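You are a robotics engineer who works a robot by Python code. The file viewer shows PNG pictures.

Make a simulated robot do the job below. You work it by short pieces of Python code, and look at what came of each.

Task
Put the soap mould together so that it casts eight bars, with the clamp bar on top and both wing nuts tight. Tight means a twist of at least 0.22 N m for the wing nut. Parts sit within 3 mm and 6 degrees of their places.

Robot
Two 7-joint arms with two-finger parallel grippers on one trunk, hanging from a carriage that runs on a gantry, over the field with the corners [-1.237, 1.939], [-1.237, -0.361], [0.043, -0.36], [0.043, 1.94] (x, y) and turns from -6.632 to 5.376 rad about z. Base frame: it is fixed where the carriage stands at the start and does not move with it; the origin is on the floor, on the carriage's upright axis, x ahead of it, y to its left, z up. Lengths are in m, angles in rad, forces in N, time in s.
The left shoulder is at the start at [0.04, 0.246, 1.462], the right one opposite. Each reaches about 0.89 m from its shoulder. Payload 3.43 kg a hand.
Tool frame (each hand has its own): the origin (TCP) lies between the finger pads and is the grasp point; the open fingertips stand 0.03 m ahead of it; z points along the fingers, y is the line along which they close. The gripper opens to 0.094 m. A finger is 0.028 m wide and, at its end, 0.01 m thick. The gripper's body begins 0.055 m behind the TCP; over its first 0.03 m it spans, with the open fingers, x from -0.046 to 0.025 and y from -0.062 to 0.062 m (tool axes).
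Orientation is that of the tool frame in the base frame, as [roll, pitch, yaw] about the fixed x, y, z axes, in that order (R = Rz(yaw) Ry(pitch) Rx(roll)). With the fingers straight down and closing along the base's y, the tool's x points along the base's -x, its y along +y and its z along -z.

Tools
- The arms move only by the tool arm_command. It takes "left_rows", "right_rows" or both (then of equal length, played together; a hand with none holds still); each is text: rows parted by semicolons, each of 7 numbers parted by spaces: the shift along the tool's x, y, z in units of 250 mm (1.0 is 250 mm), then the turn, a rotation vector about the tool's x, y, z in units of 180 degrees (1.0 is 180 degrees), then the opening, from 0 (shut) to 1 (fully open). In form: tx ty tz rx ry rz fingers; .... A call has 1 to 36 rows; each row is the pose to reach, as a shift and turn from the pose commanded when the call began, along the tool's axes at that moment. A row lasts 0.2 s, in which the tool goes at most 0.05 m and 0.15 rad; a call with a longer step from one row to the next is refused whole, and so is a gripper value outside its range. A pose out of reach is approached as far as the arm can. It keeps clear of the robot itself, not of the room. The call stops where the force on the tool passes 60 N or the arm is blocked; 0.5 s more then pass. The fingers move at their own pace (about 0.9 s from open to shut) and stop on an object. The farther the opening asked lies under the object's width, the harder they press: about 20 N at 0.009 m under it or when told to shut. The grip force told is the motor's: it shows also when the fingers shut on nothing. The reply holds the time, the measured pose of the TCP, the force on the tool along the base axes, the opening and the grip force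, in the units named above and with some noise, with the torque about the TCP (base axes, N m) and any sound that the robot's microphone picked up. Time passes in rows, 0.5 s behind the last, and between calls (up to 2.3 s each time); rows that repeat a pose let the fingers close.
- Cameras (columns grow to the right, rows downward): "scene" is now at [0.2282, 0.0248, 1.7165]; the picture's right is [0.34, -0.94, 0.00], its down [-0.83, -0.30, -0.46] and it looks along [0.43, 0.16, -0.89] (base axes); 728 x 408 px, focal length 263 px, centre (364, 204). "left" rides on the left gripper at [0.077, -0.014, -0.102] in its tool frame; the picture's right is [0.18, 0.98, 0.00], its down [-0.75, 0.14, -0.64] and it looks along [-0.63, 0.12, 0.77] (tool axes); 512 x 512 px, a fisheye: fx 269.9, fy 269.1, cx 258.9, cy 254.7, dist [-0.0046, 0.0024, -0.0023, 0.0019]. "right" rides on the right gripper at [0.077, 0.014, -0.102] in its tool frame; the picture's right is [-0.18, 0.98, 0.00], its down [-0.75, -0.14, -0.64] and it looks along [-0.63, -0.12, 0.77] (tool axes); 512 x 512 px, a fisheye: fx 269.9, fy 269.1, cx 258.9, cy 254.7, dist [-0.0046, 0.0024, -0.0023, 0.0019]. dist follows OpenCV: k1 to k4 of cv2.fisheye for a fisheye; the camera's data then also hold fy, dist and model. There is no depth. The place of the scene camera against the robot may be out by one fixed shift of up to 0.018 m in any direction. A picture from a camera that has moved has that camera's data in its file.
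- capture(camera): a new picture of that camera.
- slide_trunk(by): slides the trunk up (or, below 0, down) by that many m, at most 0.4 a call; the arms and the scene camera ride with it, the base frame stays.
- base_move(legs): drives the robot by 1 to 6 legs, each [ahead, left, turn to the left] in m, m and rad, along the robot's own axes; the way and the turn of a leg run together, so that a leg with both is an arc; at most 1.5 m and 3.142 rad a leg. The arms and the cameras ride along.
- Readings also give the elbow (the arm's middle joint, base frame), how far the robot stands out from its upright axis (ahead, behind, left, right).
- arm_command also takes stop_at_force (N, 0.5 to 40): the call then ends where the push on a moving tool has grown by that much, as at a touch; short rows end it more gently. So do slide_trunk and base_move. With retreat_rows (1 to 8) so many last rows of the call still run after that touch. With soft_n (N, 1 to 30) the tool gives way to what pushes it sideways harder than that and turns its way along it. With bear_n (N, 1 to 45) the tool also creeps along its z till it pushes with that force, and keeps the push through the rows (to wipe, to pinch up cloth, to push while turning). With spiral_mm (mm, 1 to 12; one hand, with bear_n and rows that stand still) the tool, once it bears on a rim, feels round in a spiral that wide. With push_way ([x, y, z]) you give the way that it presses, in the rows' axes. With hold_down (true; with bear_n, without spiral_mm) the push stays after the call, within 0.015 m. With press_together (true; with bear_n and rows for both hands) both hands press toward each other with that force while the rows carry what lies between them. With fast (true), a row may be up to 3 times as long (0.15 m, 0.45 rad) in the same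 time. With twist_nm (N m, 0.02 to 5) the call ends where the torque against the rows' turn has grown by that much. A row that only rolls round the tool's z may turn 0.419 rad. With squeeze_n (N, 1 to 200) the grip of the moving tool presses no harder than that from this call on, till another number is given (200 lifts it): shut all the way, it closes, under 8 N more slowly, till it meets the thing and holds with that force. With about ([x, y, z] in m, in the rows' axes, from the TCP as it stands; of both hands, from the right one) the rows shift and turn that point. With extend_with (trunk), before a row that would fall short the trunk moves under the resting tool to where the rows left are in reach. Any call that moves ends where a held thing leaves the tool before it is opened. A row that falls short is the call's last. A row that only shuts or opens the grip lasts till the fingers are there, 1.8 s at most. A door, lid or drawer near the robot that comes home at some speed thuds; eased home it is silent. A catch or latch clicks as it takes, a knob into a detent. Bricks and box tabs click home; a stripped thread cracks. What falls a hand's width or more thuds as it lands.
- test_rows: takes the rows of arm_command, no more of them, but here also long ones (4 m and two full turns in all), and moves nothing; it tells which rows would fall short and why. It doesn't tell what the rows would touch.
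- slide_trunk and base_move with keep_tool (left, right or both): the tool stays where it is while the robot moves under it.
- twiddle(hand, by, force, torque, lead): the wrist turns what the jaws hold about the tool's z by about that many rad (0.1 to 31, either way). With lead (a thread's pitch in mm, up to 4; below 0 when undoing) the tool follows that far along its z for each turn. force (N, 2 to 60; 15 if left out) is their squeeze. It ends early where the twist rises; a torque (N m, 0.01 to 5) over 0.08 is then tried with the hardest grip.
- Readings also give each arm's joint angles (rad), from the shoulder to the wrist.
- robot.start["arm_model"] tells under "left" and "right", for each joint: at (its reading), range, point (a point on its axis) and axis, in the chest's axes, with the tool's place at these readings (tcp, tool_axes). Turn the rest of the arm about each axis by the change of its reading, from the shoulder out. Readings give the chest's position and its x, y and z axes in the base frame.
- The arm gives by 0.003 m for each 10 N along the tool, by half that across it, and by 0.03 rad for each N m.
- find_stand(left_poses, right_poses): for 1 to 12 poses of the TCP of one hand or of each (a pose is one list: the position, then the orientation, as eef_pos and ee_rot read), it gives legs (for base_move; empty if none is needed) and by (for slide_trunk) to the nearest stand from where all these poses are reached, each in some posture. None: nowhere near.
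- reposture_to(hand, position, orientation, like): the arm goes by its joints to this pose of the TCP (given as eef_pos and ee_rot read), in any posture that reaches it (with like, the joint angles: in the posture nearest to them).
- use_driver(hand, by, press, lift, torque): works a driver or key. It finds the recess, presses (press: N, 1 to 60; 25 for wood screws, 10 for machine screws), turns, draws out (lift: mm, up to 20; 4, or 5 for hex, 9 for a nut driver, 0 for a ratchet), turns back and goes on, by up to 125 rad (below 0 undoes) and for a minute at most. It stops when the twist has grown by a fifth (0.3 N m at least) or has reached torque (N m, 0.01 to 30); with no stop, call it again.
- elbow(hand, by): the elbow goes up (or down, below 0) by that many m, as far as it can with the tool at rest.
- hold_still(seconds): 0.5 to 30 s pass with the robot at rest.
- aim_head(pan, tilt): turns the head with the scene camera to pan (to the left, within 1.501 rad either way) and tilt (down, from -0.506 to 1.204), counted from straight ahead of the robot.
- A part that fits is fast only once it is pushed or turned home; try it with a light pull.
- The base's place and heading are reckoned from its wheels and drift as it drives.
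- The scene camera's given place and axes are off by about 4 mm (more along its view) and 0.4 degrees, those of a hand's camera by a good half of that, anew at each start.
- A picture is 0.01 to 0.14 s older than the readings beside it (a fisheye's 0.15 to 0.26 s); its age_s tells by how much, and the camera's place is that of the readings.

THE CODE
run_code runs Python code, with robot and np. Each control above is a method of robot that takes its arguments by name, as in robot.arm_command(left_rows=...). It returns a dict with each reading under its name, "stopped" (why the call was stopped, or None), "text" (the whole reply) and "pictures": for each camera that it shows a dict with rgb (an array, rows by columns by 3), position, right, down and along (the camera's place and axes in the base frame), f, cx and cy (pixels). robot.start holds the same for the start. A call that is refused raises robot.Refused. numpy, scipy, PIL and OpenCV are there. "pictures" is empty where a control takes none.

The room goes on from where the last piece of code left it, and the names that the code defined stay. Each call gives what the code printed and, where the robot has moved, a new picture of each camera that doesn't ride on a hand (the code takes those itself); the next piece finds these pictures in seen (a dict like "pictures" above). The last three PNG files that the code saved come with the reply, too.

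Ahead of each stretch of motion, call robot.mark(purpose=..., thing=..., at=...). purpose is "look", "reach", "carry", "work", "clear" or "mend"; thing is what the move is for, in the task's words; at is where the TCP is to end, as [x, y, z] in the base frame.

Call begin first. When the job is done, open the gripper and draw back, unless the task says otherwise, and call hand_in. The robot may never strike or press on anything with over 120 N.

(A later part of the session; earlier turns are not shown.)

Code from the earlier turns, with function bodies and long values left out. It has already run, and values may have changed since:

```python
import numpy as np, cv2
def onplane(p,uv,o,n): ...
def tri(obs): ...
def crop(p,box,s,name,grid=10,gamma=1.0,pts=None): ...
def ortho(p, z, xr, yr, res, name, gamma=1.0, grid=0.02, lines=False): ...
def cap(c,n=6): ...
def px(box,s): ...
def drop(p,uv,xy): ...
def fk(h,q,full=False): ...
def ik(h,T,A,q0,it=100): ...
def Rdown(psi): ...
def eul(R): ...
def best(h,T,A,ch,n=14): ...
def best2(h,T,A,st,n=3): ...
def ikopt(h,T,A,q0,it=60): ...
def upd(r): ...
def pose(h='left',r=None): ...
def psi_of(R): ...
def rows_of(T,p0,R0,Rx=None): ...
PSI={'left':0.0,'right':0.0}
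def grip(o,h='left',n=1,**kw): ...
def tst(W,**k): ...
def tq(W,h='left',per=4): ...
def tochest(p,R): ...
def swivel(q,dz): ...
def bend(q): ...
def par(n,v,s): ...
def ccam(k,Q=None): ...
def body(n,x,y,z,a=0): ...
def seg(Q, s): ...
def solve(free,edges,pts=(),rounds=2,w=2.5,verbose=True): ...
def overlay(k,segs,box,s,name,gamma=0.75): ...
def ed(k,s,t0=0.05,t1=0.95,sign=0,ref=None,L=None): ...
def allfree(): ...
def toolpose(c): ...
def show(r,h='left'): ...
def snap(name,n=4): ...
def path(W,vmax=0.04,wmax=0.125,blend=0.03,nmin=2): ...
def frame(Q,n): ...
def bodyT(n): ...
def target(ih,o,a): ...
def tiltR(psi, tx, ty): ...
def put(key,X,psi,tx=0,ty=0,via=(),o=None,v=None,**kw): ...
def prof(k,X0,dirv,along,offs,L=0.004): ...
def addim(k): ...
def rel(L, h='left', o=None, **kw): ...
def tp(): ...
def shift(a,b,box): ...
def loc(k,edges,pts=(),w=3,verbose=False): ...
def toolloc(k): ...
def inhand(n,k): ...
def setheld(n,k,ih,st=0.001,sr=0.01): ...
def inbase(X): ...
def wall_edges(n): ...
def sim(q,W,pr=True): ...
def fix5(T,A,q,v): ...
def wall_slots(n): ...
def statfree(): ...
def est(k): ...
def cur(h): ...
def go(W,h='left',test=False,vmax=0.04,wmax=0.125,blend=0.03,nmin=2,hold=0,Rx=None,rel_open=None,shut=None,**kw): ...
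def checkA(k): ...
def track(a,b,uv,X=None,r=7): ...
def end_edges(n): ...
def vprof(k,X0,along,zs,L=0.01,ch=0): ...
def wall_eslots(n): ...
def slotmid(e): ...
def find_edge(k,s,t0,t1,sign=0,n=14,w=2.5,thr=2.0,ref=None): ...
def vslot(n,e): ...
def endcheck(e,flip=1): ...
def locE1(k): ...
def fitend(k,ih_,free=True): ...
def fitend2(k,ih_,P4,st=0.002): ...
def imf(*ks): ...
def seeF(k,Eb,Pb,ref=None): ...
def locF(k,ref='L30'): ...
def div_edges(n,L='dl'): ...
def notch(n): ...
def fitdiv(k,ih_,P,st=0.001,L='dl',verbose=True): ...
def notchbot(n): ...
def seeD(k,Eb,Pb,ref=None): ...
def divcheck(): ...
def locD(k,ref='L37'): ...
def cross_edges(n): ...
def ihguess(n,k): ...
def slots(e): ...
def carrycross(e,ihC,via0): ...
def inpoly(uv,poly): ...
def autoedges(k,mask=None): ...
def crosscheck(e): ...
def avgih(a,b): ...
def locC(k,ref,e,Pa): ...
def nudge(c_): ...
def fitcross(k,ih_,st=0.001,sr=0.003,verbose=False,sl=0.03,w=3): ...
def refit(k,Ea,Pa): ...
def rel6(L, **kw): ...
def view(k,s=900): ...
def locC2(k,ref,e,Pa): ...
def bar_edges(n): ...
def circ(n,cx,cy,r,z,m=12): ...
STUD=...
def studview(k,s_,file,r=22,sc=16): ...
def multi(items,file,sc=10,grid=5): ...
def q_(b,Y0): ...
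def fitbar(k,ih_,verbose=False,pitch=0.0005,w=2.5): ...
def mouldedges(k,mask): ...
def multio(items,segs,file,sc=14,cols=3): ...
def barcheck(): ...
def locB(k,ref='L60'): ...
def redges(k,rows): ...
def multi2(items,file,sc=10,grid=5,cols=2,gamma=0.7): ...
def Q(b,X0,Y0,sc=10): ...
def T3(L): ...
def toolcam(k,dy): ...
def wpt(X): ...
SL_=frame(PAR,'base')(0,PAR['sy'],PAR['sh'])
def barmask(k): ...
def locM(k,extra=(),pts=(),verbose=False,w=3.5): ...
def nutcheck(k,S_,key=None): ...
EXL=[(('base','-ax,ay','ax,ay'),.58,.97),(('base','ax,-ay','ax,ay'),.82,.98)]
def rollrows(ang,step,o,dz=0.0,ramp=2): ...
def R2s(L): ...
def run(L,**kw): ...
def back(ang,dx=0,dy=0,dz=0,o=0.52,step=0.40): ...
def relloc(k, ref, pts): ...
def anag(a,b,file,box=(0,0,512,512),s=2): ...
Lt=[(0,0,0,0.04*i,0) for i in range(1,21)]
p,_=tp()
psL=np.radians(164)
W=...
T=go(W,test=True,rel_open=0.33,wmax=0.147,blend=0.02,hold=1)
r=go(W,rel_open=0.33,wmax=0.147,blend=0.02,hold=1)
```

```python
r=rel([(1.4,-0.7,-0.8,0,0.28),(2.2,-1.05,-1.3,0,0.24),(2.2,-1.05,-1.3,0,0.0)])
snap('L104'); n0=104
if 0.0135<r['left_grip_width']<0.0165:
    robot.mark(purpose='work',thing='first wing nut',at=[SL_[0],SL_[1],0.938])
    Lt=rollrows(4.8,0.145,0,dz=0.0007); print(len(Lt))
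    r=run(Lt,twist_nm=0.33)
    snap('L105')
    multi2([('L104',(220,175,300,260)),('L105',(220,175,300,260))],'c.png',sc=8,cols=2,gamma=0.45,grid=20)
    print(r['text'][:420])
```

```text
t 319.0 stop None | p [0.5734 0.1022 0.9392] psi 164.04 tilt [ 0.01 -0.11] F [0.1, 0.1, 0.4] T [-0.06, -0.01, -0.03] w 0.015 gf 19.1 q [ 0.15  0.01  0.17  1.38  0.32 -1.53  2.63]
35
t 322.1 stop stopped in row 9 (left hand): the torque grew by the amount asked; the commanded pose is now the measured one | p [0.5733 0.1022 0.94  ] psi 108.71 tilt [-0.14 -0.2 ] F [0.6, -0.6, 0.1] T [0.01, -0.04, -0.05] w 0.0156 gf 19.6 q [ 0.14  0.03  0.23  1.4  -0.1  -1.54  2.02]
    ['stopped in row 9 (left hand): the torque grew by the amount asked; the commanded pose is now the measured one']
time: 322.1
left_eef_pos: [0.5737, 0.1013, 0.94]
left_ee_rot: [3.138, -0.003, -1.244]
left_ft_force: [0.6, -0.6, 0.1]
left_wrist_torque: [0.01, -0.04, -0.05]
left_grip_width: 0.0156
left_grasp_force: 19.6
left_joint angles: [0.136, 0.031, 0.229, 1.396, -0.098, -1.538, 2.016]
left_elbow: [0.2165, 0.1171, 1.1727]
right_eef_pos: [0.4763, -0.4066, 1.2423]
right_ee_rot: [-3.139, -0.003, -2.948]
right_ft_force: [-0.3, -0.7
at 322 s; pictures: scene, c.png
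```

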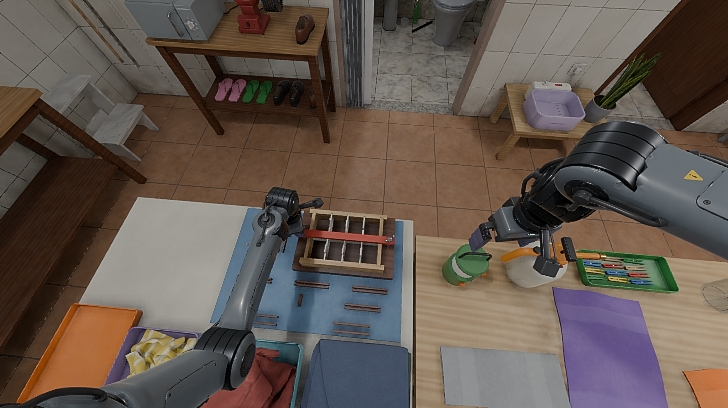

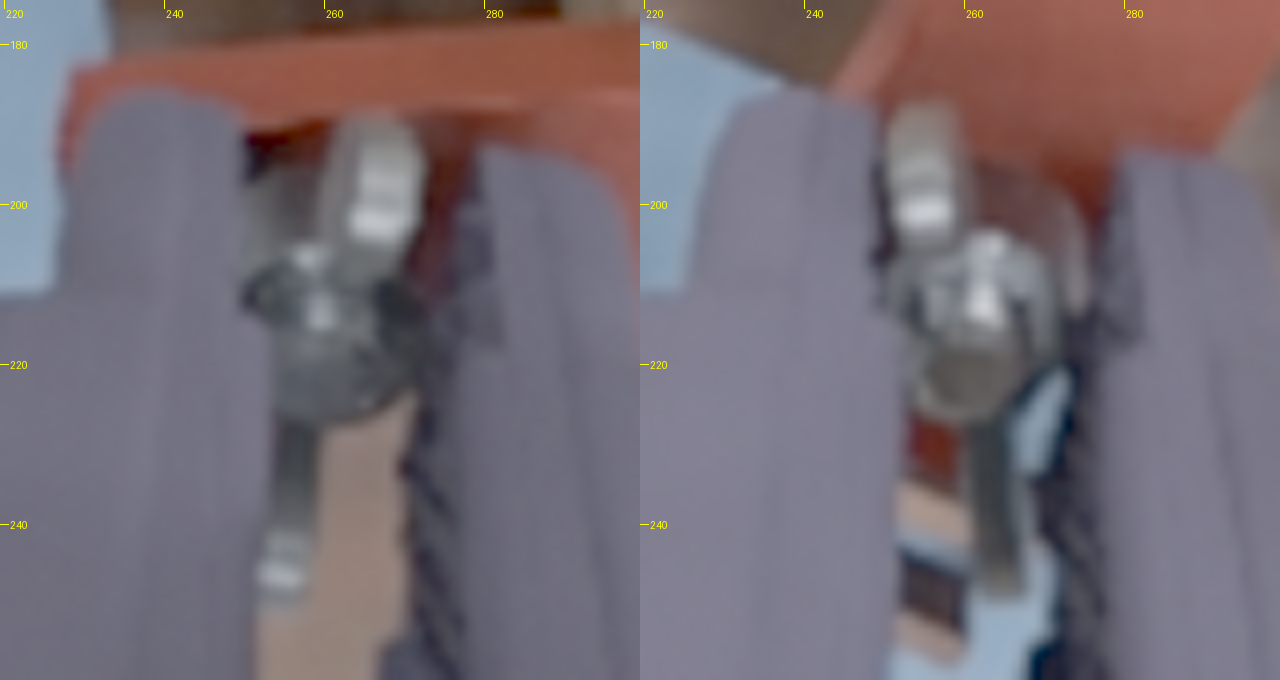

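```python
Lt=[(0,0,0,0.035*i,0) for i in range(1,26)]
r=run(Lt,twist_nm=0.34)
snap('L106')
multi2([('L105',(220,175,300,260)),('L106',(220,175,300,260))],'c.png',sc=8,cols=2,gamma=0.45,grid=20)
print(r['text'][:420])
```

```text
t 323.2 stop stopped in row 4 (left hand): the torque grew by the amount asked; the commanded pose is now the measured one | p [0.5742 0.1019 0.9408] psi 104.69 tilt [-0.03 -0.25] F [0.3, -1.0, 0.1] T [0.0, -0.03, 0.0] w 0.0157 gf 20.8 q [ 0.13  0.03  0.23  1.4  -0.12 -1.54  1.97]
    ['stopped in row 4 (left hand): the torque grew by the amount asked; the commanded pose is now the measured one']
time: 323.2
left_eef_pos: [0.5737, 0.1011, 0.9402]
left_ee_rot: [3.14, -0.006, -1.315]
left_ft_force: [0.3, -1.0, 0.1]
left_wrist_torque: [0.0, -0.03, 0.0]
left_grip_width: 0.0157
left_grasp_force: 20.8
left_joint angles: [0.134, 0.033, 0.232, 1.396, -0.124, -1.538, 1.97]
left_elbow: [0.2167, 0.1191, 1.1721]
right_eef_pos: [0.4763, -0.4068, 1.2423]
right_ee_rot: [-3.139, -0.003, -2.948]
right_ft_force: [0.3, 0.3, 0.0
at 323 s; pictures: scene, c.png
```

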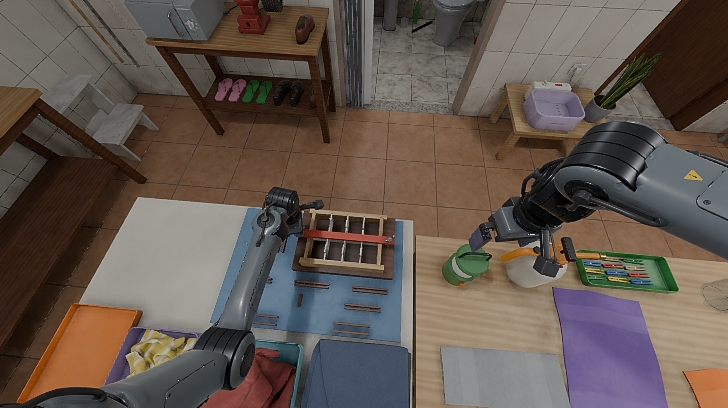

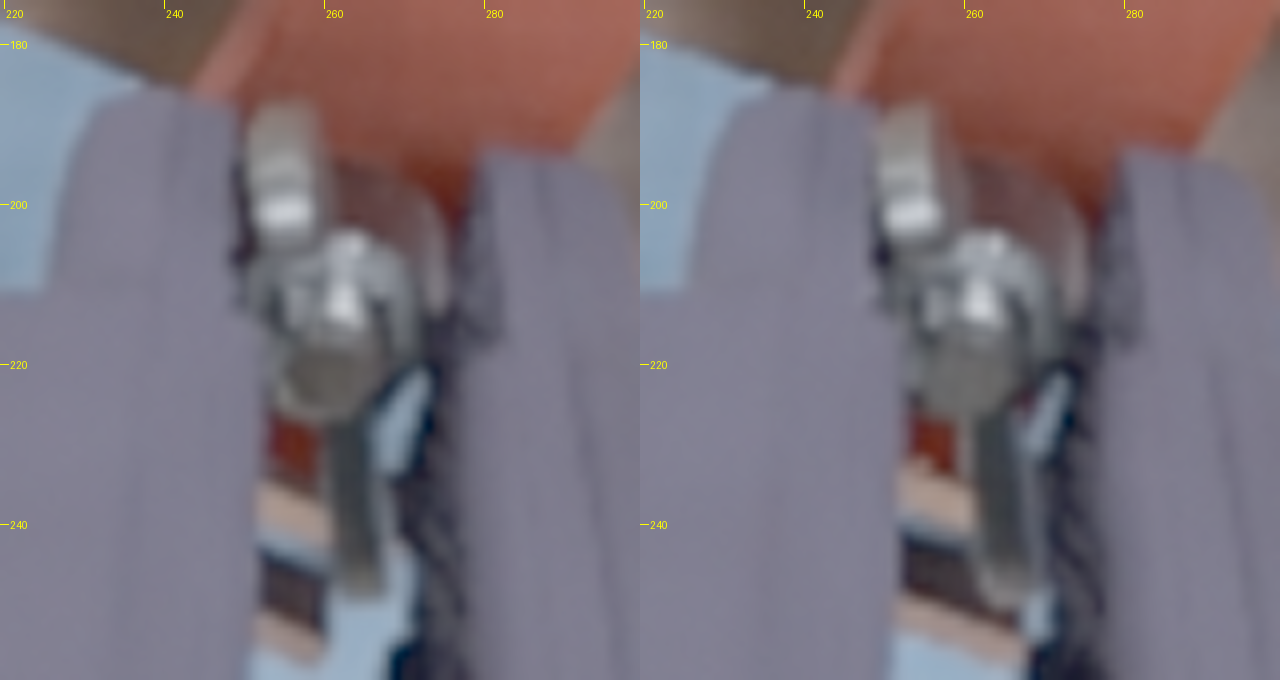

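```python
Lt=[(0,0,0,0.035*i,0) for i in range(1,6)]+[(0,0,0,0.175,0)]
r=run(Lt,twist_nm=0.55)
snap('L107')
multi2([('L106',(220,175,300,260)),('L107',(220,175,300,260))],'c.png',sc=8,cols=2,gamma=0.45,grid=20)
print(r['text'][:420])
```

```text
t 325.3 stop stopped in row 5 (left hand): the torque grew by the amount asked; the commanded pose is now the measured one | p [0.5735 0.102  0.9403] psi 98.94 tilt [-0.07 -0.07] F [-0.4, 0.2, -0.5] T [-0.05, -0.1, 0.25] w 0.0159 gf 19.7 q [ 0.13  0.04  0.24  1.4  -0.17 -1.54  1.91]
    ['stopped in row 5 (left hand): the torque grew by the amount asked; the commanded pose is now the measured one']
time: 325.3
left_eef_pos: [0.5737, 0.1011, 0.9403]
left_ee_rot: [3.14, -0.001, -1.414]
left_ft_force: [-0.4, 0.2, -0.5]
left_wrist_torque: [-0.05, -0.1, 0.25]
left_grip_width: 0.0159
left_grasp_force: 19.7
left_joint angles: [0.134, 0.037, 0.236, 1.396, -0.166, -1.536, 1.908]
left_elbow: [0.2142, 0.1183, 1.1731]
right_eef_pos: [0.4763, -0.4067, 1.2423]
right_ee_rot: [-3.139, -0.003, -2.948]
right_ft_force: [0.7, -0.3
at 325 s; pictures: scene, c.png
```

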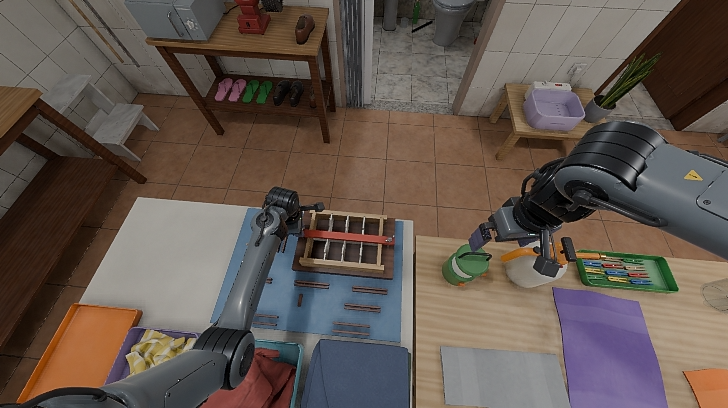

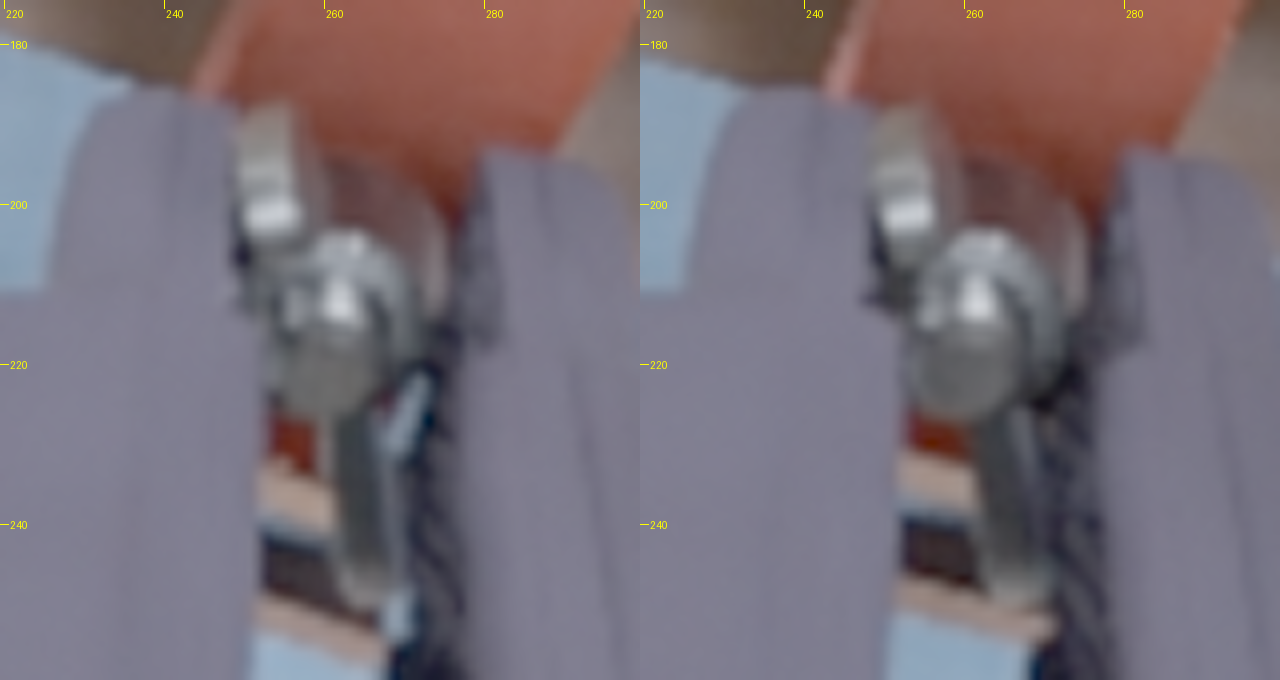

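```python
print([l for l in r['text'].split('\n') if 'sound' in l.lower() or 'crack' in l.lower() or 'heard' in l.lower()])
p,_=tp()
W=[(p[0],p[1],0.975,PSI['left'],0.36,0.02),(0.56,0.16,1.05,np.radians(92),0.9)]
T=go(W,test=True,rel_open=0.36,hold=1)
robot.mark(purpose='clear',thing='first wing nut',at=[0.56,0.16,1.05])
r=go(W,rel_open=0.36,hold=1)
snap('L108'); view('L108',1000)
S=cap('scene',8); crop(S,(275,195,410,290),8,'s.png',grid=10,gamma=0.8)
R2c=cap('right',8); crop(R2c,(335,115,512,235),7,'r.png',grid=20)
```

```text
[]
7 rows: every row is in reach
t 327.4 stop None | p [0.561  0.1601 1.0494] psi 91.53 tilt [ 0.14 -0.01] F [0.3, 0.4, -0.6] T [0.01, 0.0, -0.03] w 0.0846 gf 0.1 q [ 0.13 -0.01  0.44  1.73 -0.24 -1.85  1.65]
L108 [0.56   0.1602 1.0501]
at 327 s; pictures: scene, L108_v.png, s.png, r.png
```

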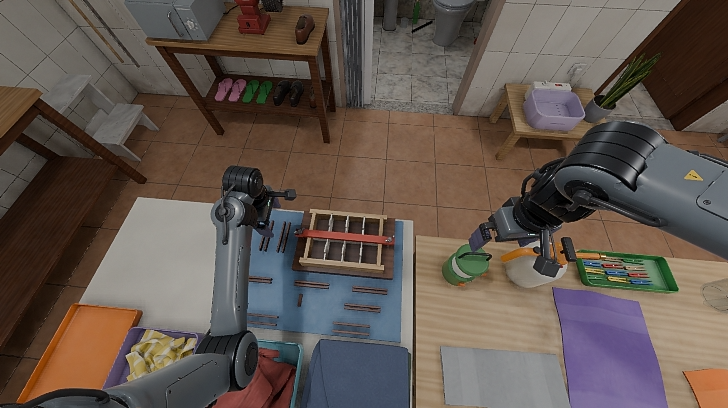

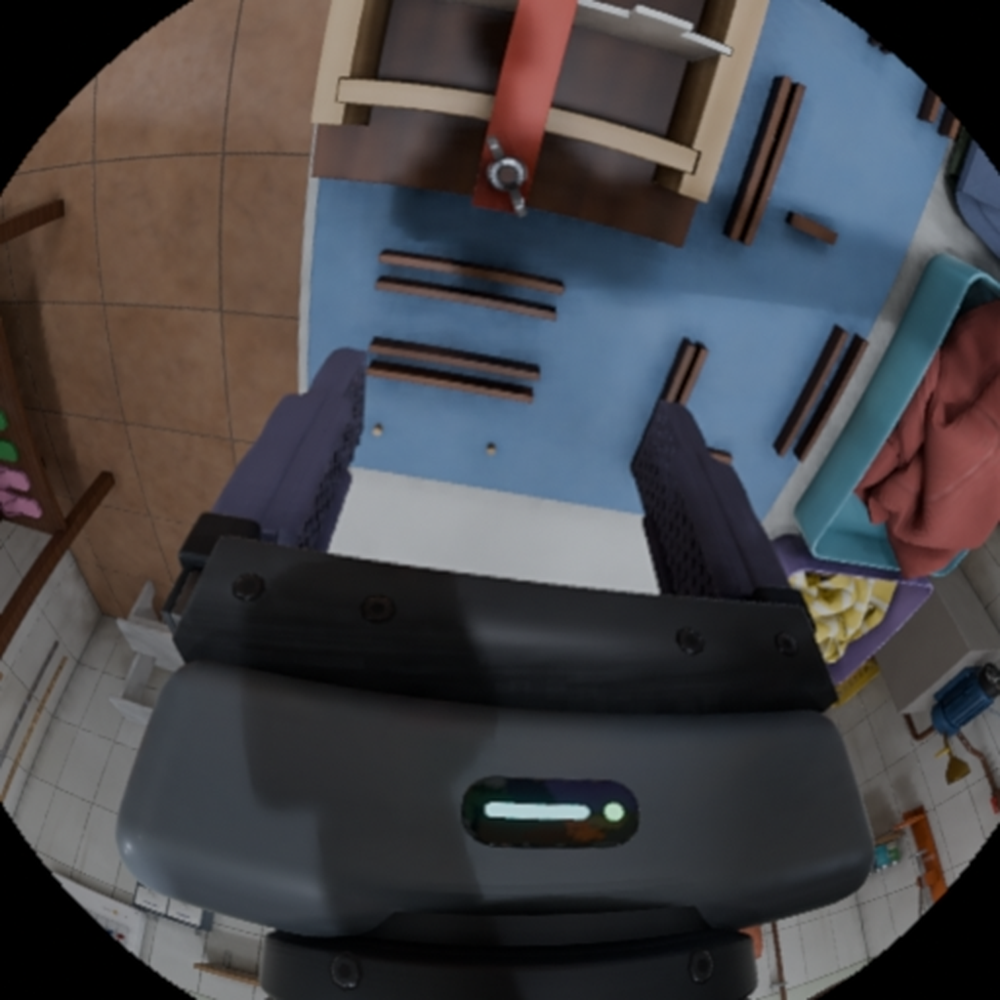

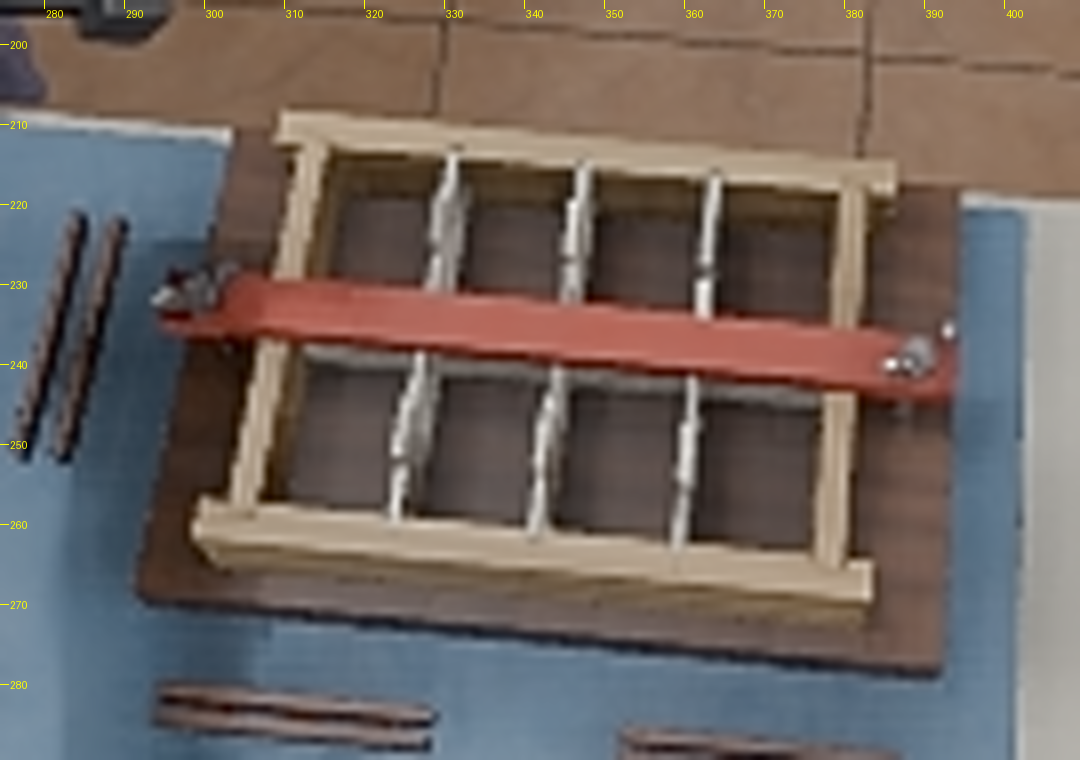

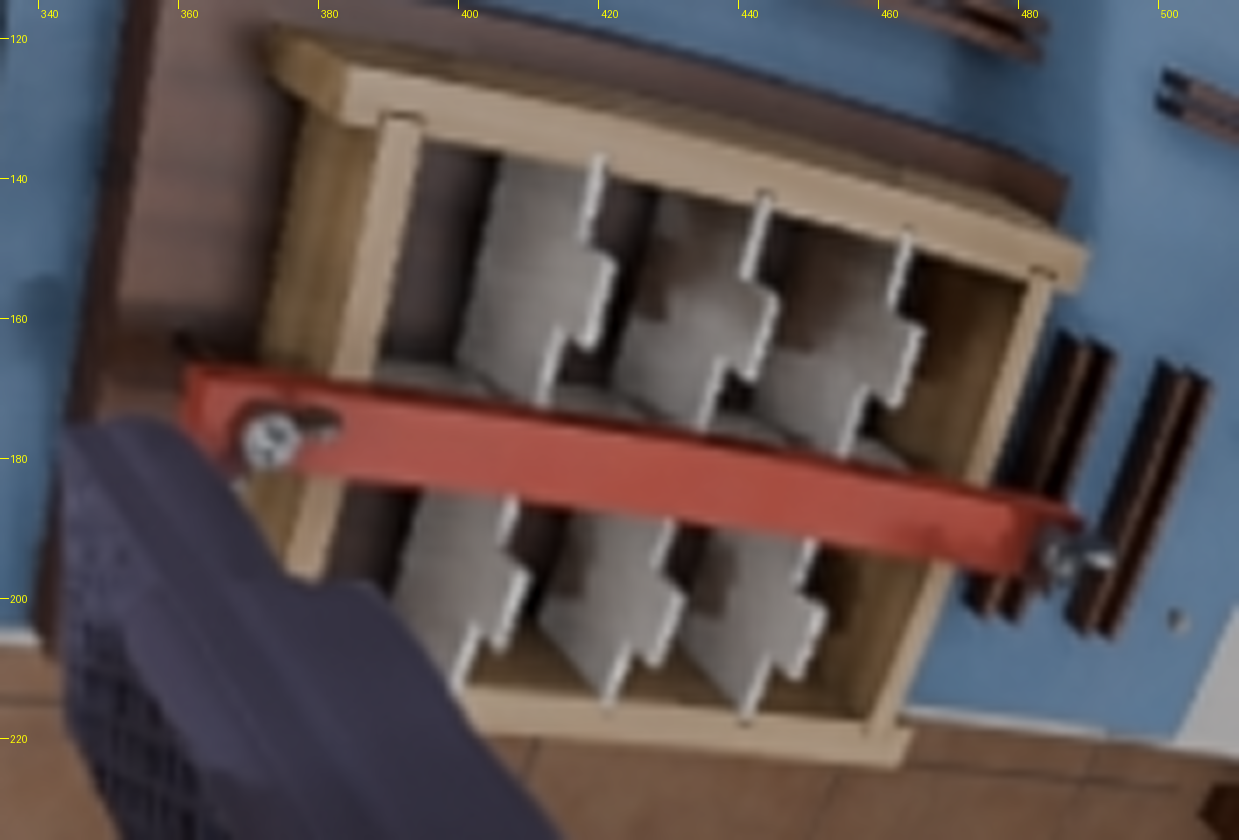

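Request:
hand_in()

```text
Handed in.
```

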